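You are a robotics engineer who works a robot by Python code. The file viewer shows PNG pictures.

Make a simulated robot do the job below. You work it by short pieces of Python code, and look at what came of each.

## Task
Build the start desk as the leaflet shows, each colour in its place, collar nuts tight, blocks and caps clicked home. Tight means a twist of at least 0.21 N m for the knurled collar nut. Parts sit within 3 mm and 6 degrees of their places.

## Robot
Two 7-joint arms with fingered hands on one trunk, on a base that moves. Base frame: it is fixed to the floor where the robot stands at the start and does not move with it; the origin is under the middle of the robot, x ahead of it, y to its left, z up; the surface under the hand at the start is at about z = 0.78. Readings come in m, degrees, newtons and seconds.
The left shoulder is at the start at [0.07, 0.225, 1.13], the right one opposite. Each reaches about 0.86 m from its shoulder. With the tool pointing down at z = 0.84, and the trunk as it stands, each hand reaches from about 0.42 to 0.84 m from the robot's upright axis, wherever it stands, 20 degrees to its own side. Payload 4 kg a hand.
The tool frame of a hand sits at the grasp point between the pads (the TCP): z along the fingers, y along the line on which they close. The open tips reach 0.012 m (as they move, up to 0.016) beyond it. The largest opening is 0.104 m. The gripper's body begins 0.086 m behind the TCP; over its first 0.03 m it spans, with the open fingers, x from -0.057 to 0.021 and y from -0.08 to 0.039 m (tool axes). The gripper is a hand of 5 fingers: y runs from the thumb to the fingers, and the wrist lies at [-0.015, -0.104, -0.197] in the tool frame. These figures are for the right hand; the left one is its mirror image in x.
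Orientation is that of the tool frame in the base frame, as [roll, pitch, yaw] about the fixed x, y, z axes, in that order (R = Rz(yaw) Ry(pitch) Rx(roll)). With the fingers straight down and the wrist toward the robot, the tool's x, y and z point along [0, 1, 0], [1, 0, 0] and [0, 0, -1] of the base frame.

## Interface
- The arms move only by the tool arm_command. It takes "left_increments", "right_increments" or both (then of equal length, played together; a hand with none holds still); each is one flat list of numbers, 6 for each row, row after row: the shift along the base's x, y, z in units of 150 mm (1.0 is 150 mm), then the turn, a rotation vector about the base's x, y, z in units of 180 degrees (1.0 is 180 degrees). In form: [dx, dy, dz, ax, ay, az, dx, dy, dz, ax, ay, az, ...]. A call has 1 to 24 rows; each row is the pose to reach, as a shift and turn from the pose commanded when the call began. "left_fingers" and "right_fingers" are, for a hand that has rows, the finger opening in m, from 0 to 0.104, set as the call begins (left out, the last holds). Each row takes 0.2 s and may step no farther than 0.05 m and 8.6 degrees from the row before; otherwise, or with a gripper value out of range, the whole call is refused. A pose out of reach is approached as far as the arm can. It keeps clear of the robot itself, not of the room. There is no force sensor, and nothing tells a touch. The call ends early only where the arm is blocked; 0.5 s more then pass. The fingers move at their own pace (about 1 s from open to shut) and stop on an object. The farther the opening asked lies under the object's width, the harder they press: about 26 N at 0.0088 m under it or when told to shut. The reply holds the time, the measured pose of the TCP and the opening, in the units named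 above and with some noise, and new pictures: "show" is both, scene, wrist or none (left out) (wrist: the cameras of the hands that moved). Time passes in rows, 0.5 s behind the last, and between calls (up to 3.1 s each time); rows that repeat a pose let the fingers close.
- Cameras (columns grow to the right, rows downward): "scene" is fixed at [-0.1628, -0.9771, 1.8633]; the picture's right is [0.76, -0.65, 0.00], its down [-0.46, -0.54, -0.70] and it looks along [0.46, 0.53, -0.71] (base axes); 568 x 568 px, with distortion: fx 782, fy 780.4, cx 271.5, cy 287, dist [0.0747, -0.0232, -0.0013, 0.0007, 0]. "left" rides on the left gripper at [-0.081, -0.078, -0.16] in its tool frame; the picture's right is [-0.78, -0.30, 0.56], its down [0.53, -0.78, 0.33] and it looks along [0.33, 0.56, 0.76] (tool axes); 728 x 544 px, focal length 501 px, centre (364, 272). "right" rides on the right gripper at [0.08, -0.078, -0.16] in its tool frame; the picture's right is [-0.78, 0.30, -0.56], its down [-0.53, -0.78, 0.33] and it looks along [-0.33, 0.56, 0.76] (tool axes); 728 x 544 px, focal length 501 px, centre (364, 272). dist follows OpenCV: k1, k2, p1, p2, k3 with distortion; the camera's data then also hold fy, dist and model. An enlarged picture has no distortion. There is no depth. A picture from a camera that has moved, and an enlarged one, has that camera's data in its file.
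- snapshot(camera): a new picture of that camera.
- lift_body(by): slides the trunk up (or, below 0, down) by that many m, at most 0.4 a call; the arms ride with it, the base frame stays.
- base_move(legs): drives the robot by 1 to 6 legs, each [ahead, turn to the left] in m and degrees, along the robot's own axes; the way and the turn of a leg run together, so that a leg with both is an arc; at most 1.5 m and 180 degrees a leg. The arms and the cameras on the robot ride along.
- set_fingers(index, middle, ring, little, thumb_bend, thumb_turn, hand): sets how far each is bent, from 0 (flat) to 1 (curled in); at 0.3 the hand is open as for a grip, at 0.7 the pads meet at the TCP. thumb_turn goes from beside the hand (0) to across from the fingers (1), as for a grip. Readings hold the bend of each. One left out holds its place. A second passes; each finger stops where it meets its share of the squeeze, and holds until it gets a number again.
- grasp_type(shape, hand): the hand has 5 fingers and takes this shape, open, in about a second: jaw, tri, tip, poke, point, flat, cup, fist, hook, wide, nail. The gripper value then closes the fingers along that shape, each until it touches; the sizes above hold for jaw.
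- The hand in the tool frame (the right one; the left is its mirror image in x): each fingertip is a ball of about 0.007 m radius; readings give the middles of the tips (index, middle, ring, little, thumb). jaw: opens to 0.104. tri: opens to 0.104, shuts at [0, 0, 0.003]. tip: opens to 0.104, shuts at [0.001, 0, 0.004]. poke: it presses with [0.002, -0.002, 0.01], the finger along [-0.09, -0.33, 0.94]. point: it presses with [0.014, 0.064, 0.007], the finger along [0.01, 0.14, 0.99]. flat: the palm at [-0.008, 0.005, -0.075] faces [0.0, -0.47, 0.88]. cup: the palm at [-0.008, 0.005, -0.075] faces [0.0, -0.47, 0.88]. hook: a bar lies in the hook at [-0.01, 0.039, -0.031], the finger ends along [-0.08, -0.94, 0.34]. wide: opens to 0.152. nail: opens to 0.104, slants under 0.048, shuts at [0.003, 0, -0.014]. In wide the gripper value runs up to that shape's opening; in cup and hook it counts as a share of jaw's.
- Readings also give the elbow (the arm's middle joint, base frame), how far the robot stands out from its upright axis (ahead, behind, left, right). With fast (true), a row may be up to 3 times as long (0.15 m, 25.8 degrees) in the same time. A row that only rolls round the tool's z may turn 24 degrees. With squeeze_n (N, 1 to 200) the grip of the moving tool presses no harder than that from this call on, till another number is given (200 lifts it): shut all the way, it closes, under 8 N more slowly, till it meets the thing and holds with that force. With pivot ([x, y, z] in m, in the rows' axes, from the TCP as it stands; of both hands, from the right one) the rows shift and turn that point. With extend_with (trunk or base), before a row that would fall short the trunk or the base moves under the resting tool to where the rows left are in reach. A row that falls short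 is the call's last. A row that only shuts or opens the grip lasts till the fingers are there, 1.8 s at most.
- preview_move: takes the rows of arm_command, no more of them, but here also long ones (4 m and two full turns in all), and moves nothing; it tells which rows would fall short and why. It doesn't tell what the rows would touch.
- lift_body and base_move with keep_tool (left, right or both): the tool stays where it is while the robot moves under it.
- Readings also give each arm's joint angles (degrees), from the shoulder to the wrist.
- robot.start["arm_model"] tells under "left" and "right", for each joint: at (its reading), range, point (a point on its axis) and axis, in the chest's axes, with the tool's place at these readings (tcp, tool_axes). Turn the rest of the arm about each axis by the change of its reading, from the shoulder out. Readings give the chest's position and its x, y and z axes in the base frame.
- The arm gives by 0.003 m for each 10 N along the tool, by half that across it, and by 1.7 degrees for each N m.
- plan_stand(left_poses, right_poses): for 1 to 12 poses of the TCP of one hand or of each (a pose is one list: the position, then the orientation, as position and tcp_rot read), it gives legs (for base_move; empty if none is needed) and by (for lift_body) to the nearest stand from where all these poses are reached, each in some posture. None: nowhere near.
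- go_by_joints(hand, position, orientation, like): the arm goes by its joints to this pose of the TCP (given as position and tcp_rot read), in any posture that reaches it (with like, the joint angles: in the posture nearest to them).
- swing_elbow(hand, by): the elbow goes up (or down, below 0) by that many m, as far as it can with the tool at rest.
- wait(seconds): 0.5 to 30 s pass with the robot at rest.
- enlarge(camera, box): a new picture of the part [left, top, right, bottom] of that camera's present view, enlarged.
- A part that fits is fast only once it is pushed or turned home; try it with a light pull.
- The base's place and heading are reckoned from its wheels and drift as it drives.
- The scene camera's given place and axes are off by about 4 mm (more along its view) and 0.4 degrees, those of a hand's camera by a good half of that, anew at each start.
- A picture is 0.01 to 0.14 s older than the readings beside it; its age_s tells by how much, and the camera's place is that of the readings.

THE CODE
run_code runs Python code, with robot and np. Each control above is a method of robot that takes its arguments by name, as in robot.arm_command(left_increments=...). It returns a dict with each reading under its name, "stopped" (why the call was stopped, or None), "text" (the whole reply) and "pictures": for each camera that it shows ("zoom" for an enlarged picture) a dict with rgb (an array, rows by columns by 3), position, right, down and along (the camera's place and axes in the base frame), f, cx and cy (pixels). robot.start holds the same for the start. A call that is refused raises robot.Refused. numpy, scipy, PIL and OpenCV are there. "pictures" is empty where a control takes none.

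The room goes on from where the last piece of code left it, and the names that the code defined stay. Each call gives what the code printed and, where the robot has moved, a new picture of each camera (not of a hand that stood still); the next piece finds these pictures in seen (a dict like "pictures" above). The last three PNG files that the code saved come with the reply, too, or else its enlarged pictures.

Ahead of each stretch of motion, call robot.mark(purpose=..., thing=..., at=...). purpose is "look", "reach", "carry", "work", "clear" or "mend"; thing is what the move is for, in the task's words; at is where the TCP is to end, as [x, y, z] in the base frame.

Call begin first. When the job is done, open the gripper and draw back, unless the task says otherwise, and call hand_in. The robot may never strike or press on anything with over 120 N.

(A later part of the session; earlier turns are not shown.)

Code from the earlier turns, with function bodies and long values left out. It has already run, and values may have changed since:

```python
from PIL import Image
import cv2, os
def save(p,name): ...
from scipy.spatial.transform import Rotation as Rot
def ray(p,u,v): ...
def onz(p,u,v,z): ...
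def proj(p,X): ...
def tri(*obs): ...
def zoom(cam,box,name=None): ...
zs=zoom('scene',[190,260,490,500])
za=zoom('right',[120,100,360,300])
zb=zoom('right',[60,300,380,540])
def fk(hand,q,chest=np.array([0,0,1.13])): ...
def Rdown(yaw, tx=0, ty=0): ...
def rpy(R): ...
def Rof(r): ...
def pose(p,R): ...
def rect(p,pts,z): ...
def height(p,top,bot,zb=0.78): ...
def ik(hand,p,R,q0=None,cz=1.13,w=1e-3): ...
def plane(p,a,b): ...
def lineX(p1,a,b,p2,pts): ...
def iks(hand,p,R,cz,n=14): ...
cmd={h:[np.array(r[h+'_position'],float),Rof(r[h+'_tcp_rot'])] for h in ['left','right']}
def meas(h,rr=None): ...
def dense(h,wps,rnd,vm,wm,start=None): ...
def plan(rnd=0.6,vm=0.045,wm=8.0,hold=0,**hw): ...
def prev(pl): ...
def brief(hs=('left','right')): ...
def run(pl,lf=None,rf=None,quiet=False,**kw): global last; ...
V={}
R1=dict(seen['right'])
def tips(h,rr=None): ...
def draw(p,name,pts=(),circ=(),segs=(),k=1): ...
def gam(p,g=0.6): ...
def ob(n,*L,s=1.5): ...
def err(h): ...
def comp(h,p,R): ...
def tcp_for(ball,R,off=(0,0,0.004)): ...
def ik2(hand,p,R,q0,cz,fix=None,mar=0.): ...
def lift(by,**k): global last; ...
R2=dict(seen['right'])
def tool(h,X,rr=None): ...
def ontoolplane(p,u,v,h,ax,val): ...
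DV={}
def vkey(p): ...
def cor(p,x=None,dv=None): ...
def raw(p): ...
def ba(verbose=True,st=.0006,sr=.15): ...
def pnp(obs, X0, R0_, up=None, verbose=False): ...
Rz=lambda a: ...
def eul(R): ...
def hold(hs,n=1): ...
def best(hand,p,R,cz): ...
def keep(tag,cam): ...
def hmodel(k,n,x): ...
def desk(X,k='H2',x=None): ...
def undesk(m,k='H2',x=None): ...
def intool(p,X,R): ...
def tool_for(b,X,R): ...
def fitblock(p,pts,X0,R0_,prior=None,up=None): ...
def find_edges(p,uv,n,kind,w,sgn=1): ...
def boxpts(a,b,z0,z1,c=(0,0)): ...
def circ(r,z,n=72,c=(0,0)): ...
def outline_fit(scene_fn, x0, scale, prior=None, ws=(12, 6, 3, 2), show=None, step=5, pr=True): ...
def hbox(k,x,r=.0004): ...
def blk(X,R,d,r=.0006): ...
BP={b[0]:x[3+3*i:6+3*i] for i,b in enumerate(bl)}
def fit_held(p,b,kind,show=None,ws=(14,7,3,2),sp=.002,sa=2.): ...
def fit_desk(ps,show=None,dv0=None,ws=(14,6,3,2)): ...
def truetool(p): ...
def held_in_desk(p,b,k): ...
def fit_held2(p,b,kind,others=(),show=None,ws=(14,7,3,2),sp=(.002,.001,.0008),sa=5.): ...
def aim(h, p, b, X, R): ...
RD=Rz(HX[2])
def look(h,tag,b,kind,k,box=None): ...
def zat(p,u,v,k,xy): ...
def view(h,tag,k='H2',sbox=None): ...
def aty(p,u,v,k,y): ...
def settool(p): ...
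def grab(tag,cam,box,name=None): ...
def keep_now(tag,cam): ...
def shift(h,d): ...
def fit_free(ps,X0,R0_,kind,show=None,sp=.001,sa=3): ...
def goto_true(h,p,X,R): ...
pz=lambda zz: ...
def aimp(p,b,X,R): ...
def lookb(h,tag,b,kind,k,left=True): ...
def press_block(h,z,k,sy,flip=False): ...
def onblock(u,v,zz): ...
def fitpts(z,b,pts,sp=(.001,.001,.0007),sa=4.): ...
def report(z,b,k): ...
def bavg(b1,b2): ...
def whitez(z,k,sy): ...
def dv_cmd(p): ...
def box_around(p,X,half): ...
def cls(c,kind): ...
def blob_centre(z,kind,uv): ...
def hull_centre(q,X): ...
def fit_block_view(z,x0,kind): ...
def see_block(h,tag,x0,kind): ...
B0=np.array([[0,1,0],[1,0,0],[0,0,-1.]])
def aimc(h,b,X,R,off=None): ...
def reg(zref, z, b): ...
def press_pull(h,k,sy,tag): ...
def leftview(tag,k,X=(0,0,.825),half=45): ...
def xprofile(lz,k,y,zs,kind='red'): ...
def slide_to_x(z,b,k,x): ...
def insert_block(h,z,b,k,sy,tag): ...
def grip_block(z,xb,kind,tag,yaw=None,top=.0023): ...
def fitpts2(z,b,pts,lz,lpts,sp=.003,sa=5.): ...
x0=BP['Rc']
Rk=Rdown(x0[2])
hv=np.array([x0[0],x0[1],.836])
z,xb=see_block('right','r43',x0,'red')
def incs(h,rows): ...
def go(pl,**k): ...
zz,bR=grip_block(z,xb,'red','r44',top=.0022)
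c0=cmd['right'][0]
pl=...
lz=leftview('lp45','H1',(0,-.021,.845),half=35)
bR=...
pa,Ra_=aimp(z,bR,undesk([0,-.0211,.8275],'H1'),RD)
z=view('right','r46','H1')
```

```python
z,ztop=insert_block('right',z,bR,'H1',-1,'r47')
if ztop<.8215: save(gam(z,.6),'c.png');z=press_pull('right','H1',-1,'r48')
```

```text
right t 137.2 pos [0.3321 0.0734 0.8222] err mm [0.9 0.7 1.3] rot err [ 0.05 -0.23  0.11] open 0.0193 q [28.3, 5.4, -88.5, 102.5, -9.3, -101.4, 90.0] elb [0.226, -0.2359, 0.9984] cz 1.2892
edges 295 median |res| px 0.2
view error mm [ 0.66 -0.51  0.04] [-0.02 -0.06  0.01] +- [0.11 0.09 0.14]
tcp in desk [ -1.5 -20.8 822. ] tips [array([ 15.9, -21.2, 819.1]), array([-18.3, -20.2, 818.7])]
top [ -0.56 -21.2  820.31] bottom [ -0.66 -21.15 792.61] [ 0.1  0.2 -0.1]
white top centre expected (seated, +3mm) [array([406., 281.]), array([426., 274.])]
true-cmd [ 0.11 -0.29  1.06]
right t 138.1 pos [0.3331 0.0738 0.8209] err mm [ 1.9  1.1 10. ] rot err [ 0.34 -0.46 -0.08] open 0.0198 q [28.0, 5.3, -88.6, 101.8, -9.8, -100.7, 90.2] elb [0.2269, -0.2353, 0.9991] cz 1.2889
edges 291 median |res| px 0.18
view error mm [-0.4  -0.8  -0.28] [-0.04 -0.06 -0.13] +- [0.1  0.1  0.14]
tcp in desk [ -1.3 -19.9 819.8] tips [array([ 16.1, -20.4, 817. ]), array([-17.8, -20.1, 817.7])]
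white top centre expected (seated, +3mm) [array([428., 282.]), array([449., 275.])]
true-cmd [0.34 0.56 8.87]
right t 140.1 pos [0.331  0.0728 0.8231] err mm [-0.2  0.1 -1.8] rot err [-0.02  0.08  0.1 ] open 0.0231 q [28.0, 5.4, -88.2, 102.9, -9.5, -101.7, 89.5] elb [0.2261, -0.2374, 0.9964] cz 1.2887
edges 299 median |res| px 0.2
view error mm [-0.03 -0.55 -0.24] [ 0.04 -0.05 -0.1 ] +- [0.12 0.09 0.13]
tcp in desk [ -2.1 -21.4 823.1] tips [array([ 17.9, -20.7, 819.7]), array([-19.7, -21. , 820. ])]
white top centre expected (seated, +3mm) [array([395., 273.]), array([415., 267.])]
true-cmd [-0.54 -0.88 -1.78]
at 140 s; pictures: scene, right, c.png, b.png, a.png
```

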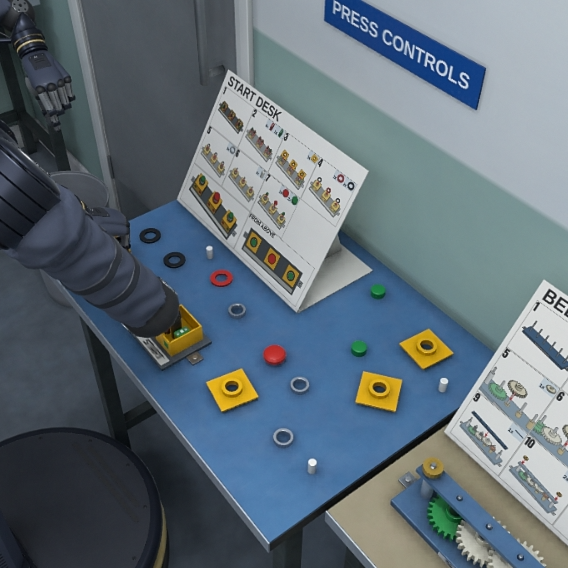

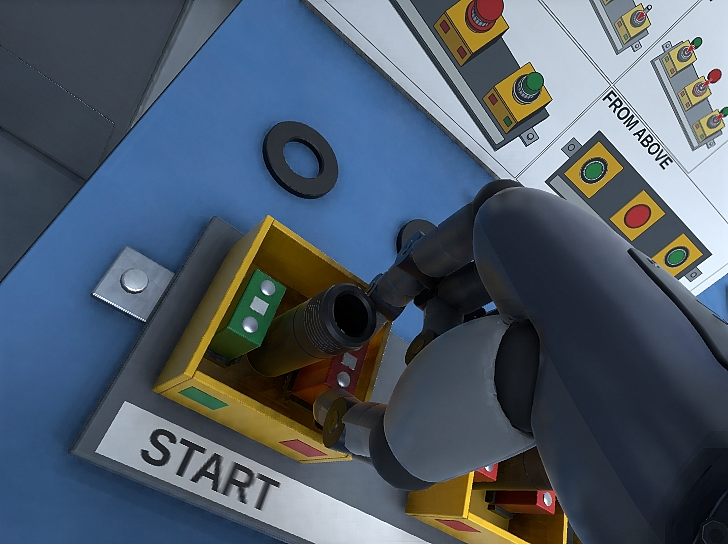

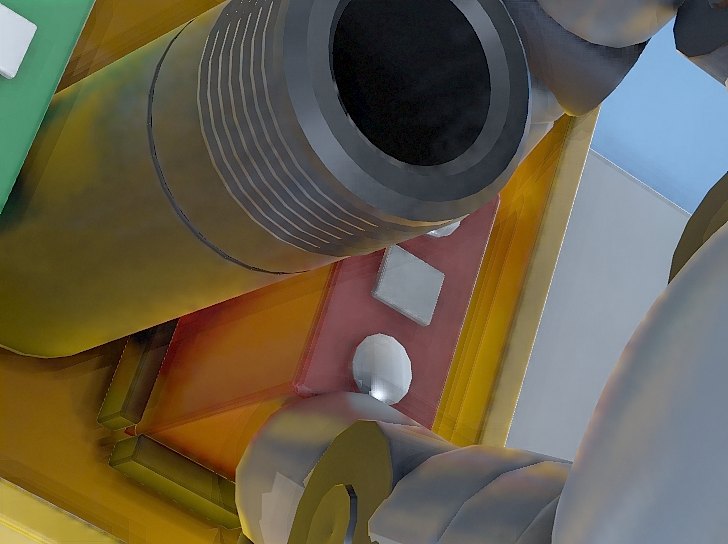

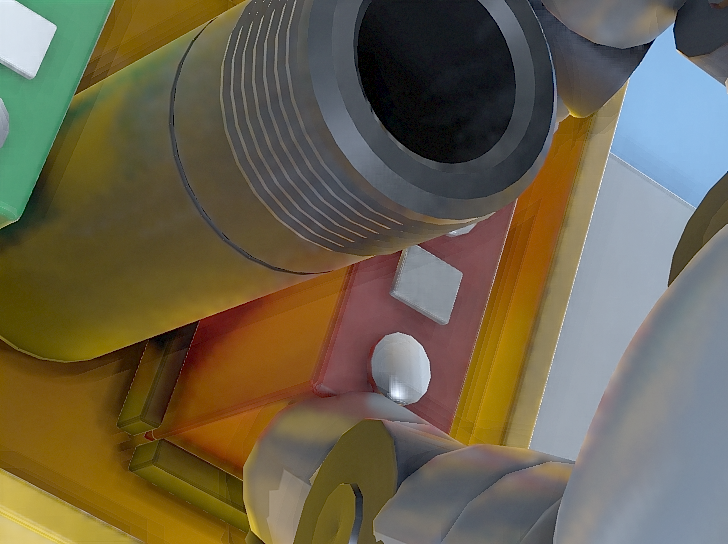

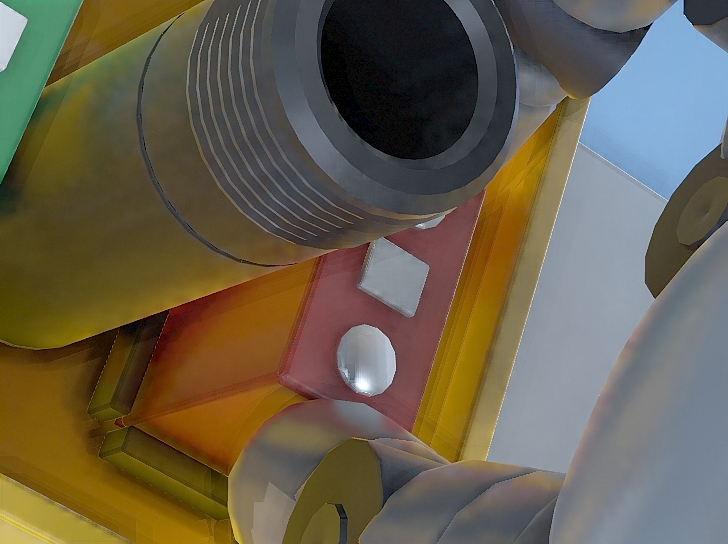

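```python
for k in ['r22lid','r31nut','r31nut2','r31cap','r22cap','r43cap','r31lid']:
    if vkey(V[k]) not in DV:DV[vkey(V[k])]=dv_cmd(V[k])
for p_ in (R1,R2):settool(p_)
def lidbox(c,yaw,a,z0,z1,r=.0005):return boxpts(a-r,a-r,z0+r,z1-r)@Rz(yaw).T+[c[0],c[1],0]
L0s=dict(lidA=[.6353,-.4708,-9.8],lidB=[.5037,-.4815,33],lidC=[.3055,-.3165,-25])
c,*o=rect(cor(zs),[(31,289),(99,263),(130,318),(62,344)],.7885);print(c,o);L0s['lidC']=[c[0],c[1],o[2]]
c,*o=rect(cor(zb),[(401,64),(552,57),(575,215),(419,236)],.7885);print(c,o);L0s['lidB']=[c[0],c[1],o[2]]
lv=dict(lidA=[V['s_lidA'],R1,R2,V['r8'],za],lidB=[V['s_lidB'],zb,V['r7']],lidC=[V['s_lidC'],V['r22lid'],V['r10w'],V['r31F']])
names=list(lv);keys=sorted({vkey(p) for n in lv for p in lv[n]}-{None});dv0=np.concatenate([DV.get(k,np.zeros(6)) for k in keys]);sg=np.tile([.001]*3+[.002]*3,len(keys))
def sc(x):
    out=[]
    for i,n in enumerate(names):
        B=lidbox(x[3+3*i:5+3*i],x[5+3*i],x[0],x[1],x[2])
        out+=[(p,cor(p) if p['cam']=='scene' else cor(p,None,x[12+6*keys.index(vkey(p)):][:6]),B,.0005,'yellow',1) for p in lv[n]]
    return out
x,sd=outline_fit(sc,np.r_[.0338,.7858,.7888,np.concatenate([L0s[n] for n in names]),dv0],np.r_[[1e-3]*3,[1e-3,1e-3,1]*3,sg],prior=lambda x:(x[12:]-dv0)/sg,ws=(20,10,5,2),show={'a.png':V['r22lid'],'b.png':V['s_lidA'],'c.png':R2},step=8)
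print(x[:3]*1000,sd[:3]*1000);LP={n:x[3+3*i:6+3*i] for i,n in enumerate(names)};print(LP);LD=x[:3]
for i,k in enumerate(keys):DV[k]=x[12+6*i:18+6*i]
```

```text
[ 0.3173 -0.317   0.7885] [np.float64(0.0683), np.float64(0.0666), np.float64(75.1), np.float64(74.9)]
[ 0.5045 -0.4825  0.7885] [np.float64(0.0681), np.float64(0.0672), np.float64(-56.9), np.float64(-57.0)]
edges 1147 median |res| px 0.11
[ 33.9371 784.9218 788.9204] [0.0298 0.2522 0.2526]
{'lidA': array([ 0.6362, -0.4717, -9.5609]), 'lidB': array([  0.5043,  -0.4819, -57.0496]), 'lidC': array([ 0.3171, -0.316 , 75.3622])}
at 140 s; pictures: a.png, b.png, c.png
```

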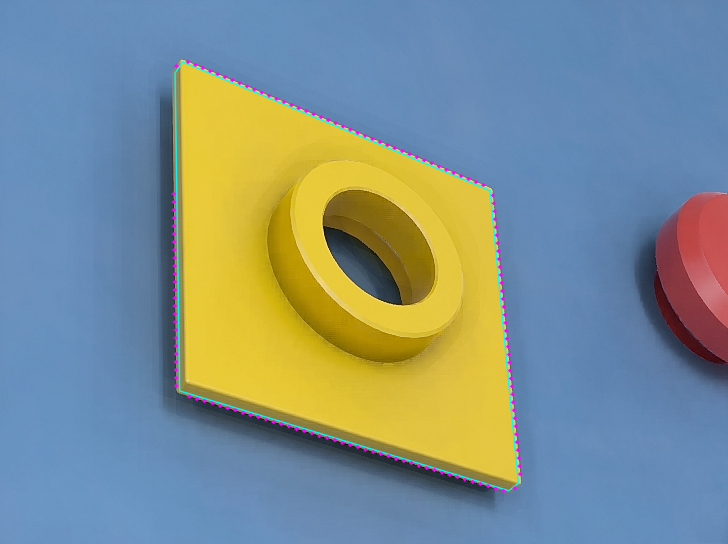

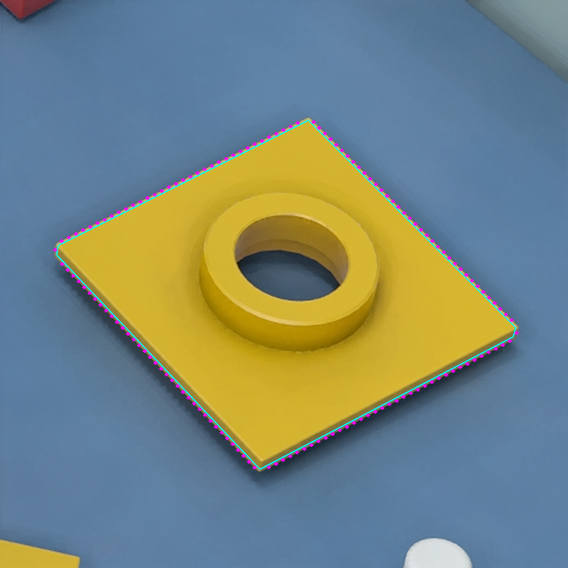

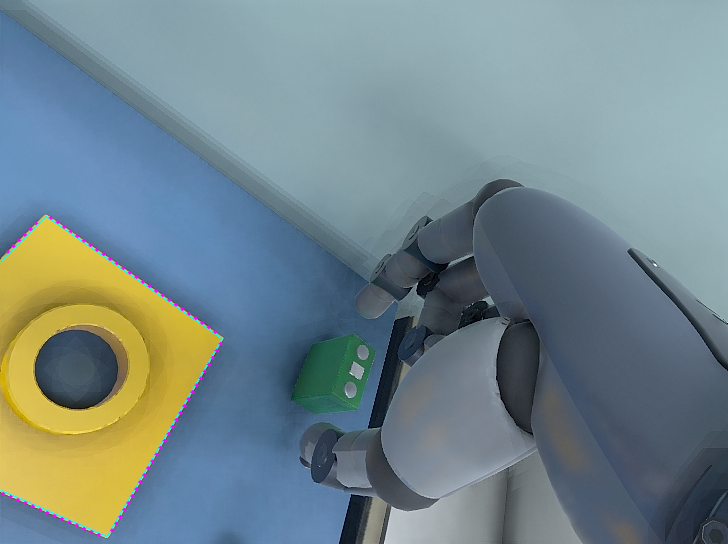

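```python
p=cor(V['s_lidA']);c=np.r_[LP['lidA'][:2],0]
o,d=ray(p,291.3,258);t=((c-o)[:2]@d[:2])/(d[:2]@d[:2]);zt_=(o+t*d)[2];print('boss top',zt_,(o+t*d)[:2]-c[:2])
print('boss R',[round(np.linalg.norm(onz(p,u,v,zt_)[:2]-c[:2])*1000,1) for u,v in [(204,258),(378,262),(285,192),(295,323)]],'hole',[round(np.linalg.norm(onz(p,u,v,zt_)[:2]-c[:2])*1000,1) for u,v in [(234,257),(349,260),(290,214),(293,301)]])
p=cor(V['sH2']);c=undesk([0,0,0]);print('post top',zat(V['sH2'],256,159,'H2',(0,0)))
print('bore',[round(np.linalg.norm(onz(p,u,v,.8497)[:2]-c[:2])*1000,1) for u,v in [(224,159),(288,159),(256,136),(256,182)]],'outer',[round(np.linalg.norm(onz(p,u,v,.848)[:2]-c[:2])*1000,1) for u,v in [(205,166),(311,165)]],'line',zat(V['sH2'],272,258,'H2',(-.005,-.0098)))
def sheet(keys,name,g=.7):
    ims=[cv2.resize(gam(V[k],g)['rgb'],None,fx=.66,fy=.66,interpolation=cv2.INTER_AREA) for k in keys];n=3
    while len(ims)%n:ims.append(np.zeros_like(ims[0]))
    Image.fromarray(np.vstack([np.hstack(ims[i:i+n]) for i in range(0,len(ims),n)])).save(name)
sheet(['s_ring1','s_ringR','s_nut2','s_pinC','s_gcap2','s_capR'],'a.png');save(gam(V['r31nut'],.7),'b.png');save(gam(V['r31nut2'],.7),'c.png')
```

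```text
boss top 0.7973291196805177 [ 0. -0.]
boss R [np.float64(18.0), np.float64(17.8), np.float64(18.1), np.float64(17.5)] hole [np.float64(11.8), np.float64(11.9), np.float64(12.1), np.float64(11.6)]
post top [  0.04  -0.02 849.47]
bore [np.float64(6.8), np.float64(7.0), np.float64(6.9), np.float64(7.3)] outer [np.float64(11.1), np.float64(11.8)] line [ -4.56  -9.99 830.  ]
at 140 s; pictures: a.png, b.png, c.png
```

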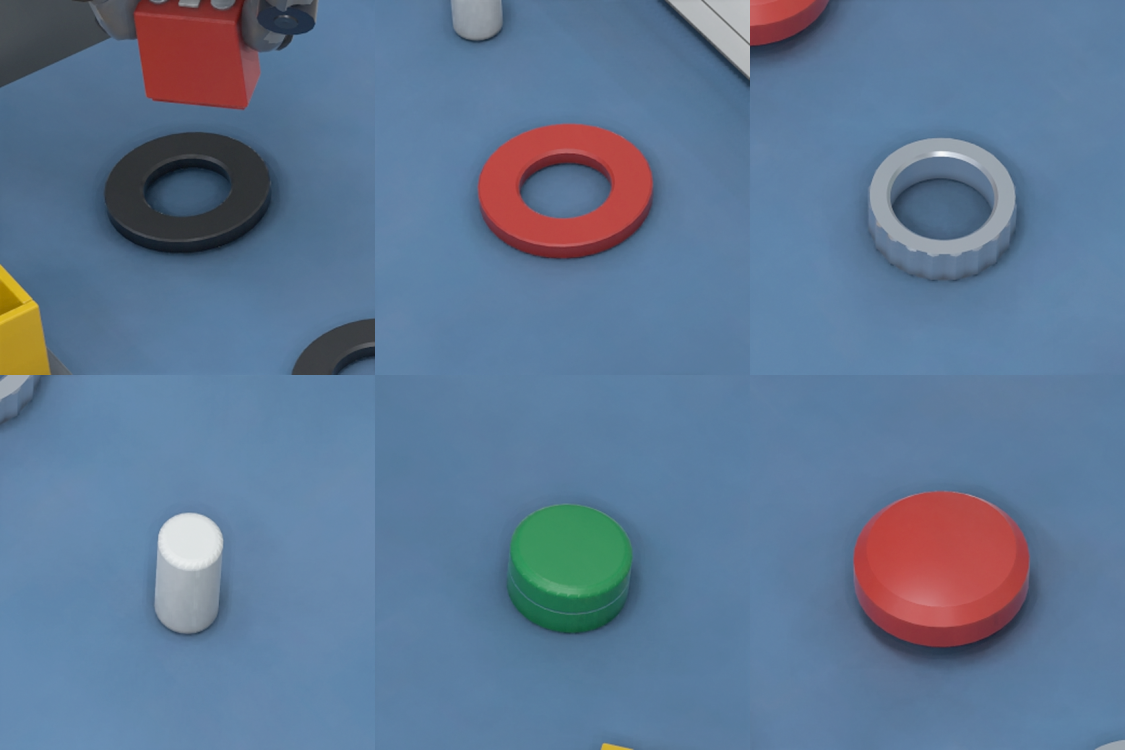

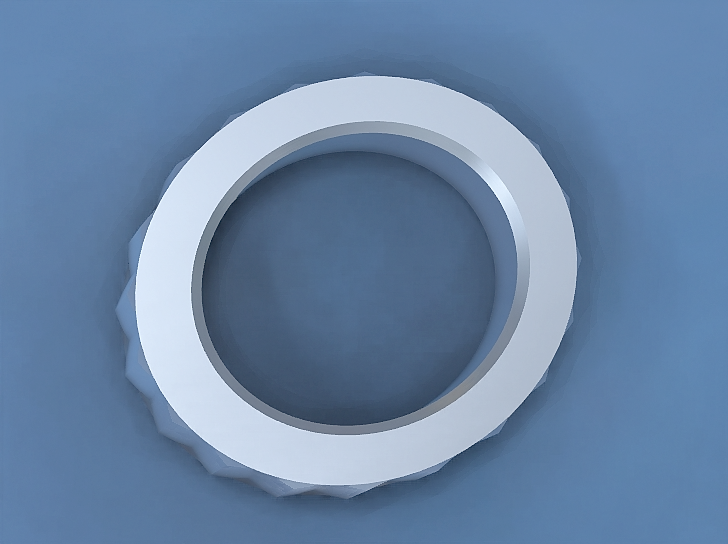

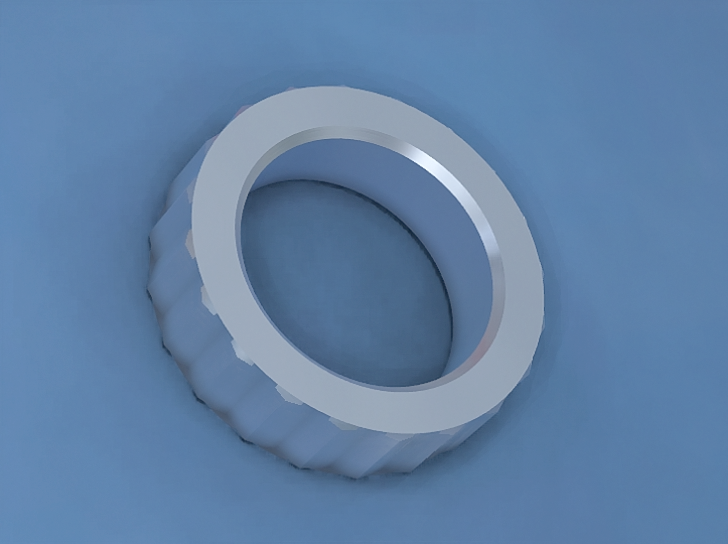

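```python
x0=LP['lidC'];c0=cmd['right'][0];Rk=Rdown(35)
robot.mark(purpose='reach',thing='yellow lid',at=[float(x0[0]),float(x0[1]),0.80])
pl=plan(right=[(c0+[0,-.002,.035],None,.02),(c0+[.01,-.04,.065],Rdown(5)),([.33,-.24,.885],Rk),([x0[0],x0[1],.832],Rk)])
go(pl,rf=0.036,squeeze_n=200)
last=robot.grasp_type(shape='tri',hand='right');print(last['right_fingertips'],last['right_opening'])
LZ=dict(a=.034,t=.004,lip=.004,boss=.0084)
def lidpts(X,R,r=.0005):return boxpts(.034-r,.034-r,-.0084-.004+r,-.0084-r)@R.T+X   # origin: middle of the boss top
def see_lid(tag,x0):
    h='right';F=keep_now(tag+'F',h);d0=dv_cmd(F);DV[vkey(F)]=d0;z=grab(tag,h,box_around(F,[x0[0],x0[1],.79],125))
    def sc(x):return [(z,cor(z,None,d0+np.r_[0,0,x[3],0,0,0]),lidpts(np.r_[x[:2],.7973],Rz(x[2])),.0005,'yellow',1)]
    x,sd=outline_fit(sc,np.r_[x0,0],[1e-3,1e-3,1,1e-3],prior=lambda x:[x[3]/.001*.6],ws=(25,12,6,3,2),show={'a.png':z})
    DV[vkey(F)]=d0+np.r_[0,0,x[3],0,0,0];print('lid',x[:3],'moved mm',((x[:2]-x0[:2])*1000).round(1),'dz',round(x[3]*1000,2),'+-',(sd*[1e3,1e3,1,1e3]).round(2));return z,x[:3]
z,xl=see_lid('r50',x0)
```

```text
right t 143.3 pos [ 0.3182 -0.3176  0.8308] err mm [ 1.1 -1.6 -1.2] rot err [-0.14  0.02 -0.  ] open 0.0354 q [31.6, 85.4, -88.3, 120.4, 6.6, -14.9, 54.7] elb [0.0943, -0.5525, 1.2496] cz 1.2886
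[[0.008, 0.0582, 0.0024], [-0.0086, 0.0553, 0.0052], [-0.0247, -0.0067, -0.056], [-0.0368, -0.0083, -0.0621], [-0.0005, -0.0592, 0.002]] 0.1009
edges 243 median |res| px 0.1
lid [ 0.3172 -0.3122 75.3628] moved mm [0.1 3.7] dz -0.4 +- [0.07 0.03 0.07 0.13]
at 144 s; pictures: scene, right, a.png
```

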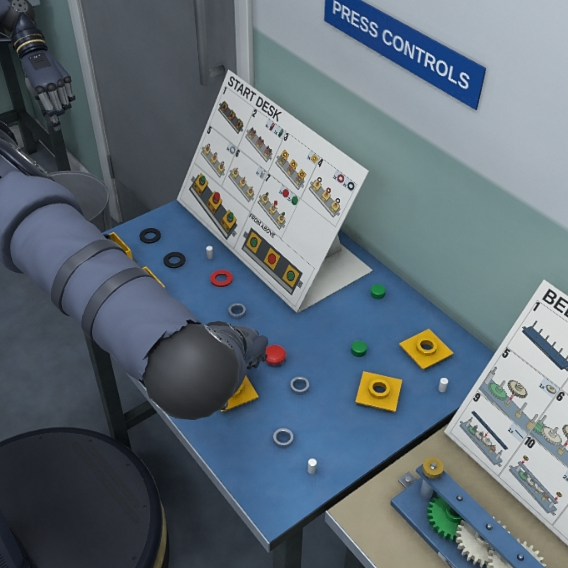

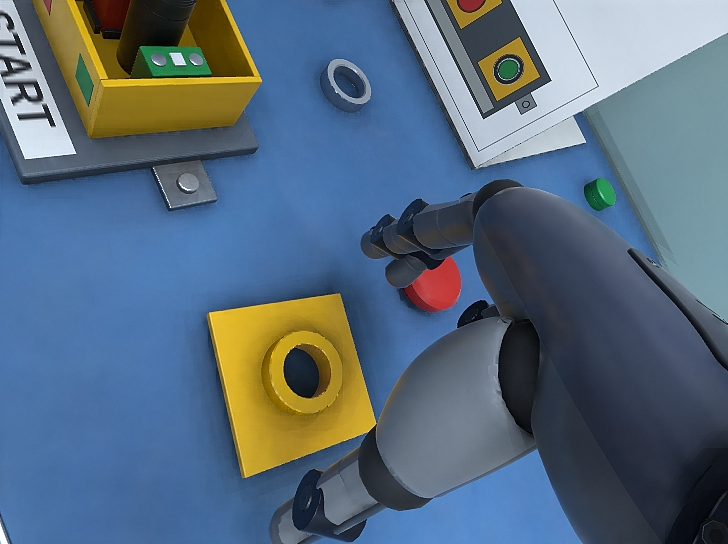

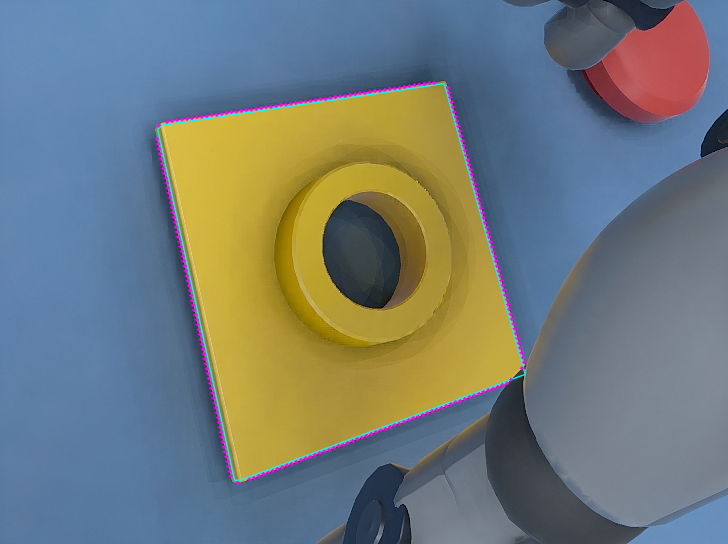

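```python
def fit_lid_held(p,b,others=(),sp=(.002,.002,.001),sa=3.,ws=(25,12,6,3,2),show=None):
    P,Rt=truetool(p)
    def bp(x):return b[0]+x[:3],b[1]@Rot.from_rotvec(x[3:]).as_matrix()
    def sc(x):
        t,R=bp(x);B=lidpts(P+Rt@t,Rt@R);return [(pp,cor(pp),B,.0005,'yellow',1) for pp in (p,)+tuple(others)]
    sg=np.array(list(sp)+[np.radians(sa)]*3)
    x,sd=outline_fit(sc,np.zeros(6),sg,prior=lambda x:x/sg*.6,ws=ws,show=show)
    print('lid shift mm',(x[:3]*1000).round(2),np.degrees(x[3:]).round(2),'+-',(sd[:3]*1000).round(2),np.degrees(sd[3:]).round(2),'at',(bp(x)[0]*1000).round(2));return bp(x)
LBOX=[190,230,500,520]
def grip_lid(z,xl,yaw,tag):
    Rt=Rdown(yaw);X=np.r_[xl[:2],.7973];t=np.array([-.0003,0,.003])
    pa,Ra_=goto_true('right',z,X-Rt@t,Rt)
    go(plan(right=[(pa+[0,0,.014],Ra_,.012),(pa,Ra_,.010)],rnd=.4),rf=.054,quiet=True)
    run(hold(['right'],1),rf=0.,squeeze_n=12);print(np.array(last['right_fingertips'])[[0,1,4]])
    zz=grab(tag,'right',LBOX);DV[vkey(zz)]=dv_cmd(zz)
    b=fit_lid_held(zz,(t,Rt.T@Rz(xl[2])),show={'a.png':zz});print('lid in world',eul(Rt@b[1]));return zz,b
zz,bl=grip_lid(z,xl,35,'r51')
```

```text
right t 146.8 pos [ 0.3186 -0.3118  0.8017] err mm [1.  0.  0.3] rot err [-0.24  0.07  0.08] open 0.0301 q [27.2, 80.8, -86.1, 116.2, -1.3, -15.2, 61.1] elb [0.1039, -0.5451, 1.2269] cz 1.2886
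[[ 0.0087  0.0163  0.0039]
 [-0.0087  0.0176  0.0037]
 [ 0.0004 -0.0288  0.0025]]
edges 140 median |res| px 0.09
lid shift mm [-1.37 -3.43  2.08] [ 0.03 -0.17 -0.02] +- [0.12 0.09 0.23] [0.21 0.53 0.21] at [-1.67 -3.43  5.08]
lid in world [ 0.  -0.2 75.3]
at 147 s; pictures: scene, right, a.png
```

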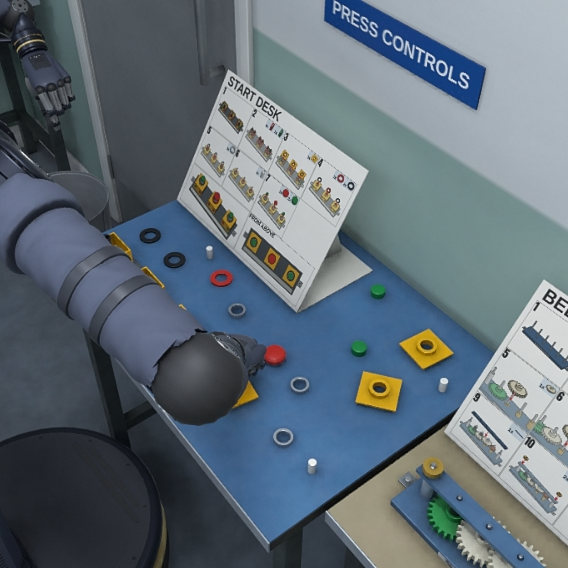

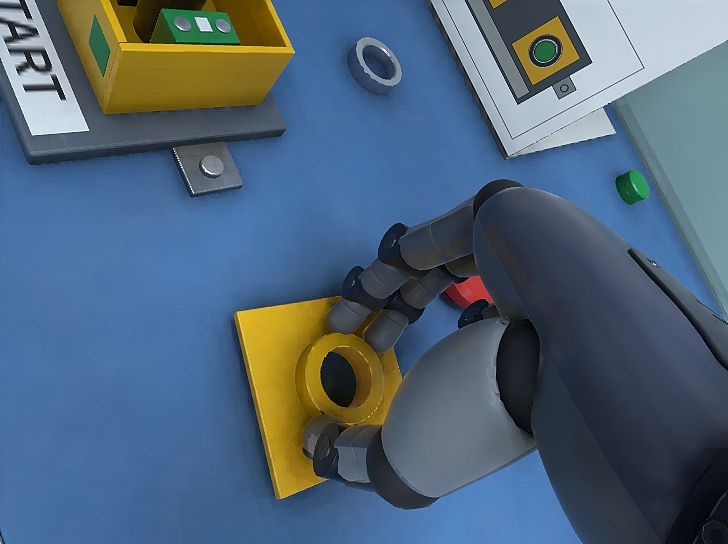

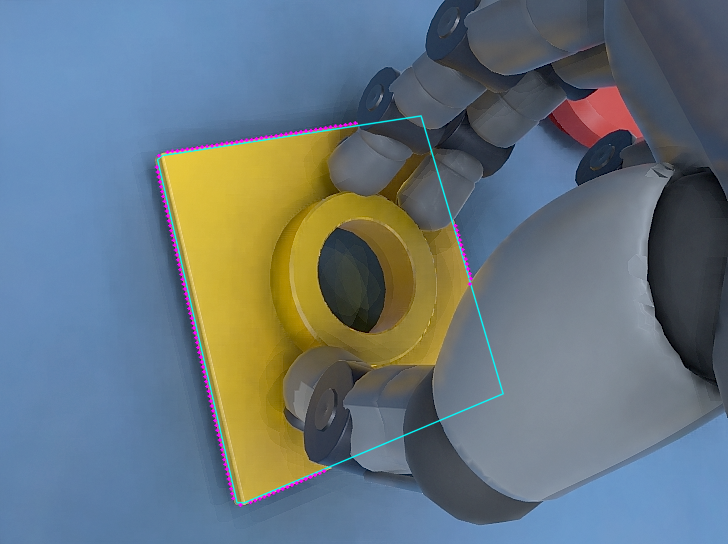

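```python
names='save zoom grab keep_now gam draw sheet ray onz proj tri rect height cor raw dv_cmd box_around truetool desk undesk Rz Rdown rpy eul zat aty brief plan prev go run hold shift lift goto_true tool_for aimp aimc held_in_desk view fit_desk leftview outline_fit circ boxpts blob_centre hull_centre pnp xprofile lidpts see_lid grip_lid fit_lid_held'.split()
save(gam(keep_now('r52F','right'),.7),'a.png');save(gam(grab('r52','right',LBOX),.7),'b.png');save(gam(keep_now('s52','scene'),.8),'c.png')
print(last['right_fingertips'],last['right_opening'])
```

```text
[[0.0087, 0.0163, 0.0039], [-0.0087, 0.0176, 0.0037], [-0.0247, -0.0071, -0.0553], [-0.0369, -0.0083, -0.0612], [0.0004, -0.0288, 0.0025]] 0.0301
at 147 s; pictures: a.png, b.png, c.png
```

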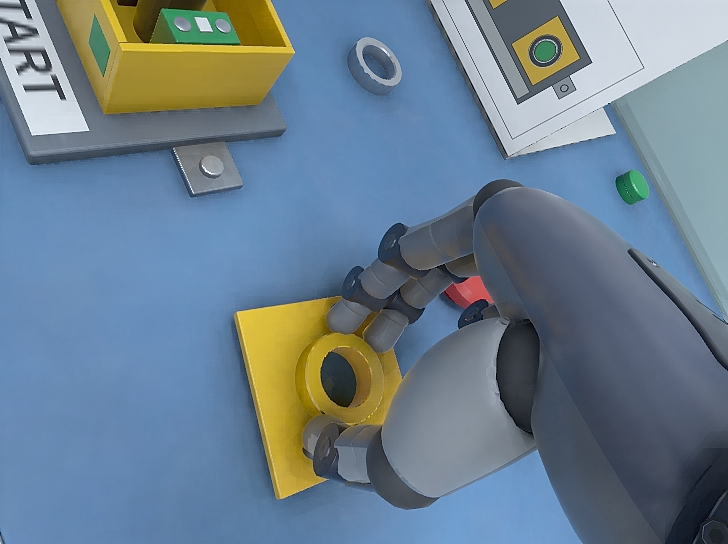

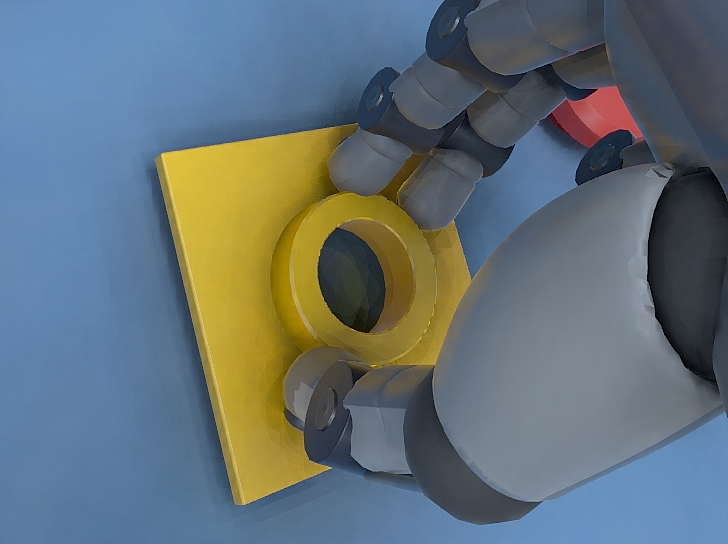

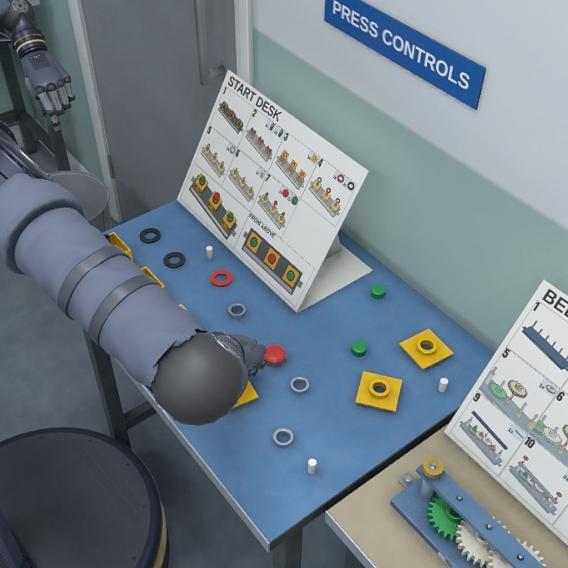

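```python
robot.mark(purpose='carry',thing='yellow lid',at=[0.334,0.093,0.84])
c,R=cmd['right']
go(plan(right=[(c+[0,0,.010],R,.008),(c+[0,.002,.028],R,.02)],rnd=.3))
print(np.array(last['right_fingertips'])[[0,1,4]])
zz=grab('r53','right',LBOX);DV[vkey(zz)]=dv_cmd(zz)
bl=fit_lid_held(zz,bl,show={'a.png':zz});print(eul(cmd['right'][1]@bl[1]))
```

```text
right t 147.9 pos [ 0.3169 -0.3099  0.8282] err mm [-0.7 -0.1 -1.2] rot err [-0.24  0.07  0.08] open 0.0113 q [30.5, 84.3, -87.4, 121.2, 5.4, -16.8, 55.7] elb [0.0982, -0.5517, 1.243] cz 1.2886
[[ 0.0078  0.008   0.0031]
 [-0.0088  0.0093  0.0027]
 [ 0.0002 -0.0125  0.0015]]
edges 73 median |res| px 0.1
lid shift mm [-6.35 -6.33  2.32] [  0.26 -29.6    4.05] +- [1.43 1.4  0.98] [1.14 0.65 0.49] at [-8.02 -9.77  7.4 ]
[ -0.9 -29.9  79.7]
at 148 s; pictures: scene, right, a.png
```

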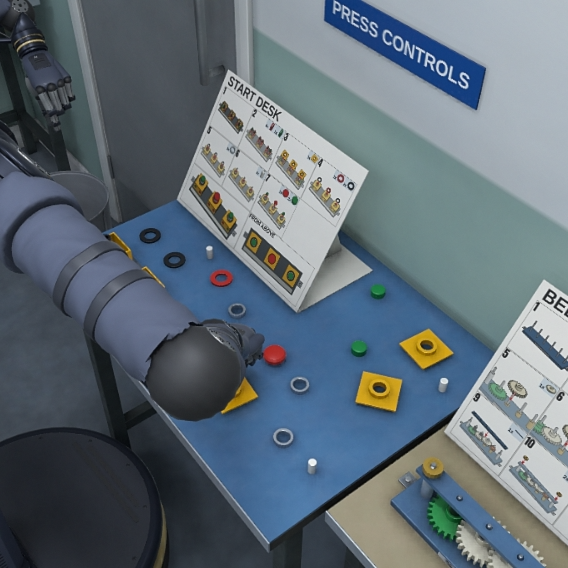

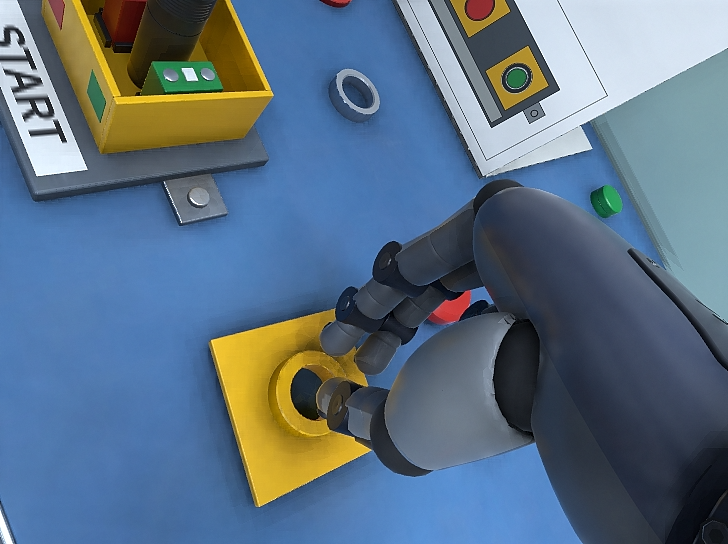

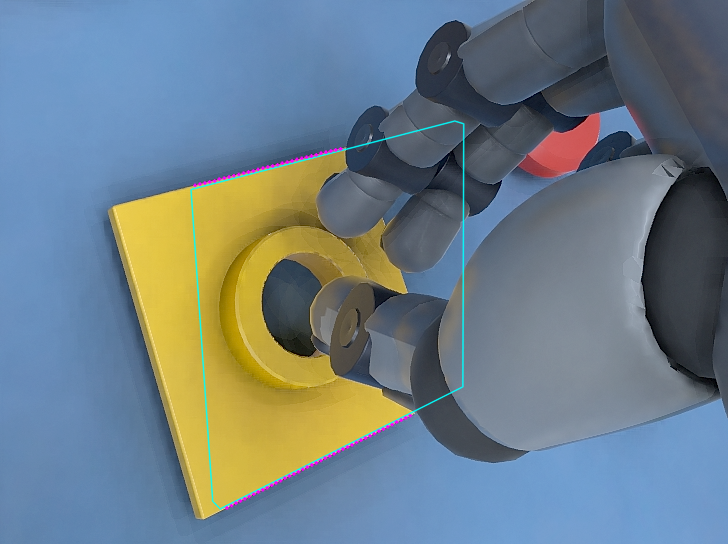

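```python
z53=V['r53'];z52=V['r52'];z51=V['r51']
print([k for k in V if k.startswith('r5') or k.startswith('r49') or k.startswith('r48')])
for p in (z52,z53):
    DV[vkey(p)]=dv_cmd(p);print(p['tool'][0],p['cmd'][0])
def bosspts(X,r=.018,h=.0084): return np.vstack([circ(r,0),circ(r,-h)])+X
def sc(x):return [(p,cor(p),lidpts(x[:3],Rz(x[3])),.0005,'yellow',1) for p in (z52,z53)]
x,sd=outline_fit(sc,[0.3145,-0.3125,.7973,75.3],[1e-3,1e-3,1e-3,1],ws=(30,15,6,3,2),show={'a.png':z52,'b.png':z53})
print(x,sd)
for p in (z52,z53):
    def sc1(x):return [(p,cor(p),lidpts(x[:3],Rz(x[3])),.0005,'yellow',1)]
    x1,sd=outline_fit(sc1,x,[1e-3,1e-3,1e-3,1],ws=(10,6,3,2));print(x1,sd)
    im=np.ascontiguousarray(gam(p,.7)['rgb']).copy()
    for B in (circ(.018,0)+x1[:3],circ(.018,-.0084)+x1[:3],circ(.0118,0)+x1[:3]):
        cv2.polylines(im,[(proj(cor(p),B)*16).astype(np.int32)],True,(0,255,255),1,cv2.LINE_AA,4)
    Image.fromarray(im).save('a.png' if p is z52 else 'b.png')
```

```text
['r48pF', 'r48pw', 'r48p', 'r48qF', 'r48qw', 'r48q', 'r50F', 'r50', 'r51', 'r52F', 'r52', 'r53']
[ 0.319  -0.3123  0.8017] [ 0.3176 -0.3118  0.8014]
[ 0.316  -0.3104  0.8281] [ 0.3176 -0.3098  0.8294]
edges 192 median |res| px 0.18
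[ 0.3152 -0.3153  0.7956 75.275 ] [0.0001 0.     0.0002 0.1012]
edges 140 median |res| px 0.11
[ 0.3152 -0.3153  0.7956 75.2648] [0.0001 0.0001 0.0002 0.1036]
edges 164 median |res| px 0.1
[ 0.315  -0.3152  0.7968 79.0921] [0.0001 0.     0.0002 0.0924]
at 148 s; pictures: a.png, b.png
```

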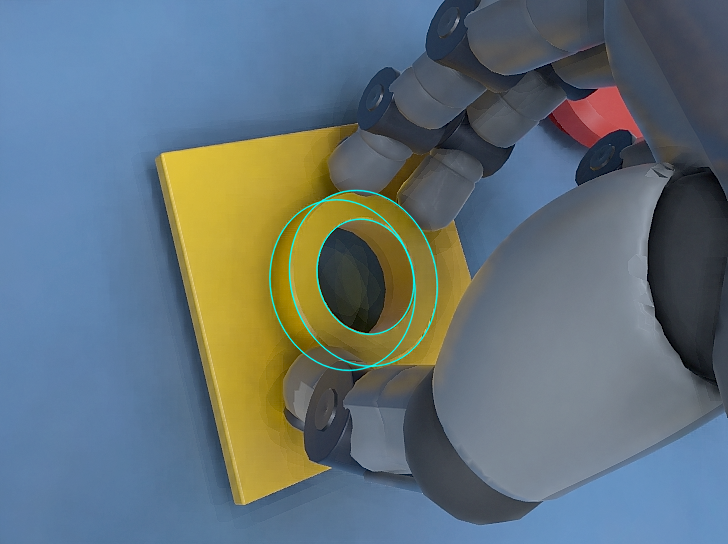

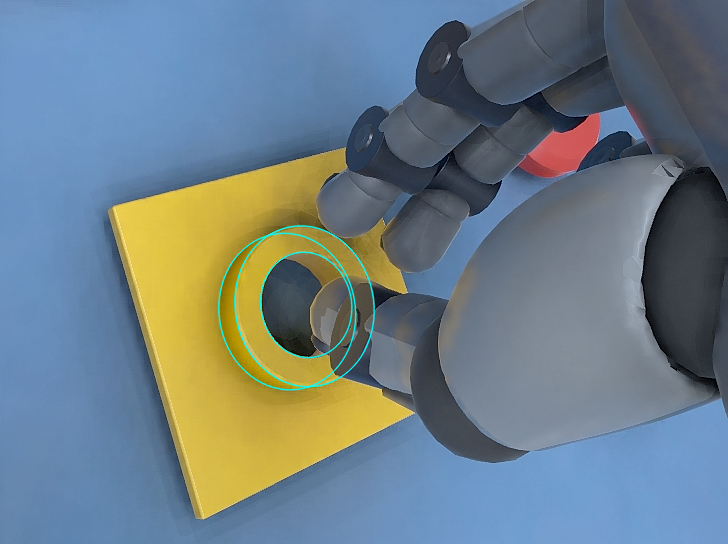

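```python
robot.mark(purpose='mend',thing='yellow lid',at=[0.3165,-0.314,0.799])
def grip_lid(z,X,lyaw,yaw,tag,tz=.0009):
    Rt=Rdown(yaw,tx=-1.7);t=np.array([-.0003,-.002,tz])
    pa,Ra_=goto_true('right',z,X-Rt@t,Rt)
    go(plan(right=[(pa+[0,0,.014],Ra_,.012),(pa,Ra_,.010)],rnd=.4),rf=.054,quiet=True);print('open',np.array(last['right_fingertips'])[[0,1,4]])
    run(hold(['right'],1),rf=0.,squeeze_n=12);print(np.array(last['right_fingertips'])[[0,1,4]])
    zz=grab(tag,'right',LBOX);DV[vkey(zz)]=dv_cmd(zz)
    b=fit_lid_held(zz,(t,Rt.T@Rz(lyaw)),show={'a.png':zz});print('lid in world',eul(Rt@b[1]));return zz,b
zz,bl=grip_lid(z53,np.array([.315,-.3152,.7968]),79.1,35,'r54')
```

```text
open [[ 0.0087  0.0344  0.0039]
 [-0.0085  0.0339  0.0038]
 [-0.0015 -0.0351  0.0032]]
right t 150.8 pos [ 0.3161 -0.313   0.8026] err mm [-0.8  0.6  4.1] rot err [-0.36  0.3  -0.21] open 0.0332 q [22.6, 81.3, -82.7, 116.1, -10.7, -14.3, 69.6] elb [0.098, -0.5466, 1.2259] cz 1.2889
[[ 0.0088  0.0182  0.0037]
 [-0.0089  0.0188  0.0033]
 [-0.0002 -0.0317  0.0032]]
edges 127 median |res| px 0.08
lid shift mm [-0.46 -1.95  0.33] [ 1.1  -1.22  0.77] +- [0.19 0.48 0.95] [0.53 0.49 0.22] at [-0.76 -3.95  1.23]
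lid in world [ 1.1 -1.2 79.9]
at 151 s; pictures: scene, right, a.png
```

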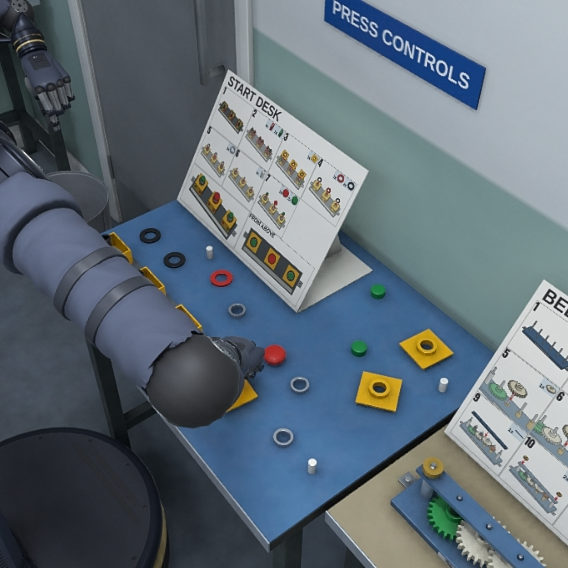

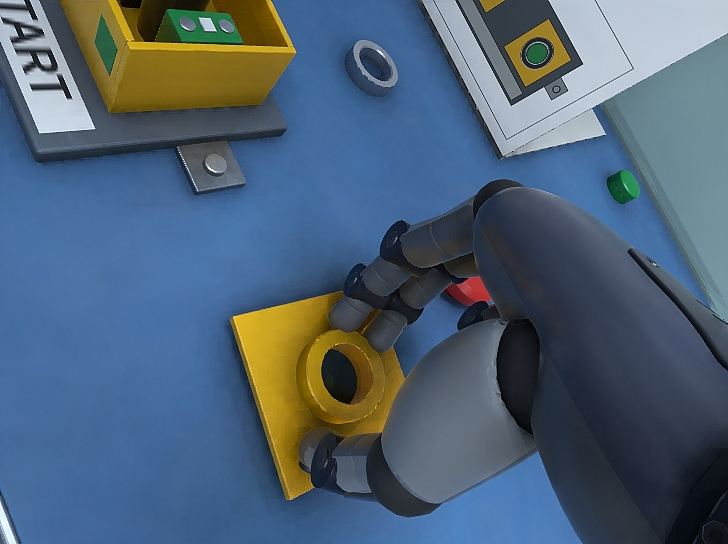

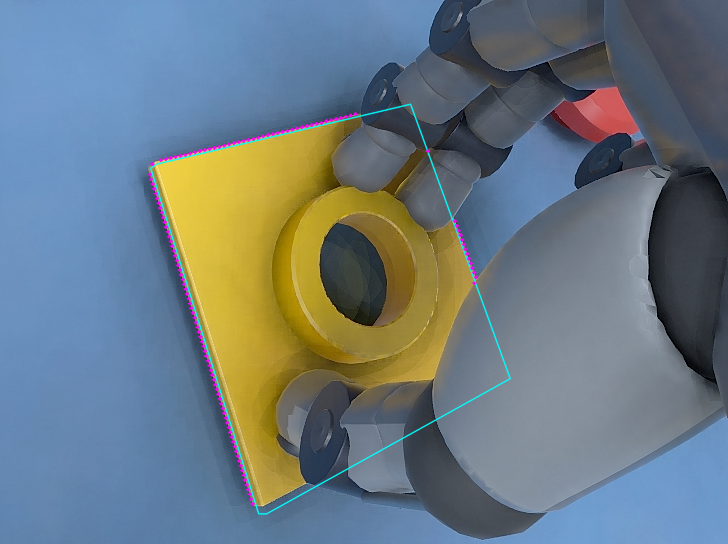

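```python
p=V['r54'];DV[vkey(p)]=np.zeros(6);P,Rt=truetool(p);print(P,p['tool'][0])
def sc1(x):return [(p,cor(p),lidpts(x[:3],Rz(x[3])),.0005,'yellow',1)]
x1,sd=outline_fit(sc1,[.3135,-.3155,.7975,79.5],[1e-3,1e-3,1e-3,1],ws=(20,10,6,3,2),show={'b.png':p});print(x1,sd,'in tool',Rt.T@(x1[:3]-P)*1000)
im=np.ascontiguousarray(gam(p,.7)['rgb']).copy();q=cor(p)
for B in (circ(.018,0)+x1[:3],circ(.018,-.0084)+x1[:3],circ(.0118,0)+x1[:3]):
    cv2.polylines(im,[(proj(q,B)*16).astype(np.int32)],True,(0,255,255),1,cv2.LINE_AA,4)
for t in np.array(last['right_fingertips'])[[0,1,4]]:
    X=P+Rt@t;u=proj(q,X)[0];dd=(X-q['position'])@q['along'];cv2.circle(im,(int(u[0]*16),int(u[1]*16)),int(16*q['f']*.007/dd),(255,0,255),1,cv2.LINE_AA,4)
Image.fromarray(im).save('a.png')
print(last['text'])
save(gam(grab('s54','scene',[200,320,290,420]),.7),'c.png')
```

```text
[ 0.3143 -0.3136  0.8016] [ 0.3143 -0.3136  0.8016]
edges 136 median |res| px 0.15
[ 0.3134 -0.3158  0.7966 79.1696] [0.0001 0.0001 0.0003 0.1033] in tool [-1.3641 -2.1197  4.9427]
t: 150.8
left_position: [0.3973, 0.36, 0.9486]
left_tcp_rot: [164.9, 0.1, -9.8]
left_opening: 0.0306
left_shape: tip
left_bend: [0.57, 0.93, 0.95, 0.96, 0.59, 1.0]
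left_fingertips: [[0.0005, 0.0234, 0.0039], [0.0087, -0.0048, -0.0464], [0.0247, -0.0066, -0.0551], [0.0373, -0.0082, -0.0617], [-0.0007, -0.0231, 0.0043]]
left_joint angles: [30.9, 72.0, -46.5, 85.8, 128.1, -81.4, -102.1]
left_elbow: [0.1395, 0.5324, 1.1986]
right_position: [0.3161, -0.313, 0.8026]
right_tcp_rot: [178.6, 0.1, 124.7]
right_opening: 0.0332
right_shape: tri
right_bend: [0.61, 0.61, 0.96, 0.97, 0.55, 1.0]
right_fingertips: [[0.0088, 0.0182, 0.0037], [-0.0089, 0.0188, 0.0033], [-0.0245, -0.007, -0.0562], [-0.0359, -0.0067, -0.0634], [-0.0002, -0.0317, 0.0032]]
right_joint angles: [22.6, 81.3, -82.7, 116.1, -10.7, -14.3, 69.6]
right_elbow: [0.098, -0.5466, 1.2259]
right joints allow a turn about the tool's z of: [150.0, -10.0]
trunk travel left (down, up): [-0.784, 0.156]
robot x, y, heading: [-0.0009, 0.0001, 0.2]
stands out: [0.483, 0.27, 0.6, 0.615]
chest position: [-0.0009, 0.0001, 1.2889]
chest axes: [[1.0, 0.0002, 0.0006], [-0.0002, 1.0, -0.0008], [-0.0006, 0.0008, 1.0]]
at 151 s; pictures: b.png, a.png, c.png
```

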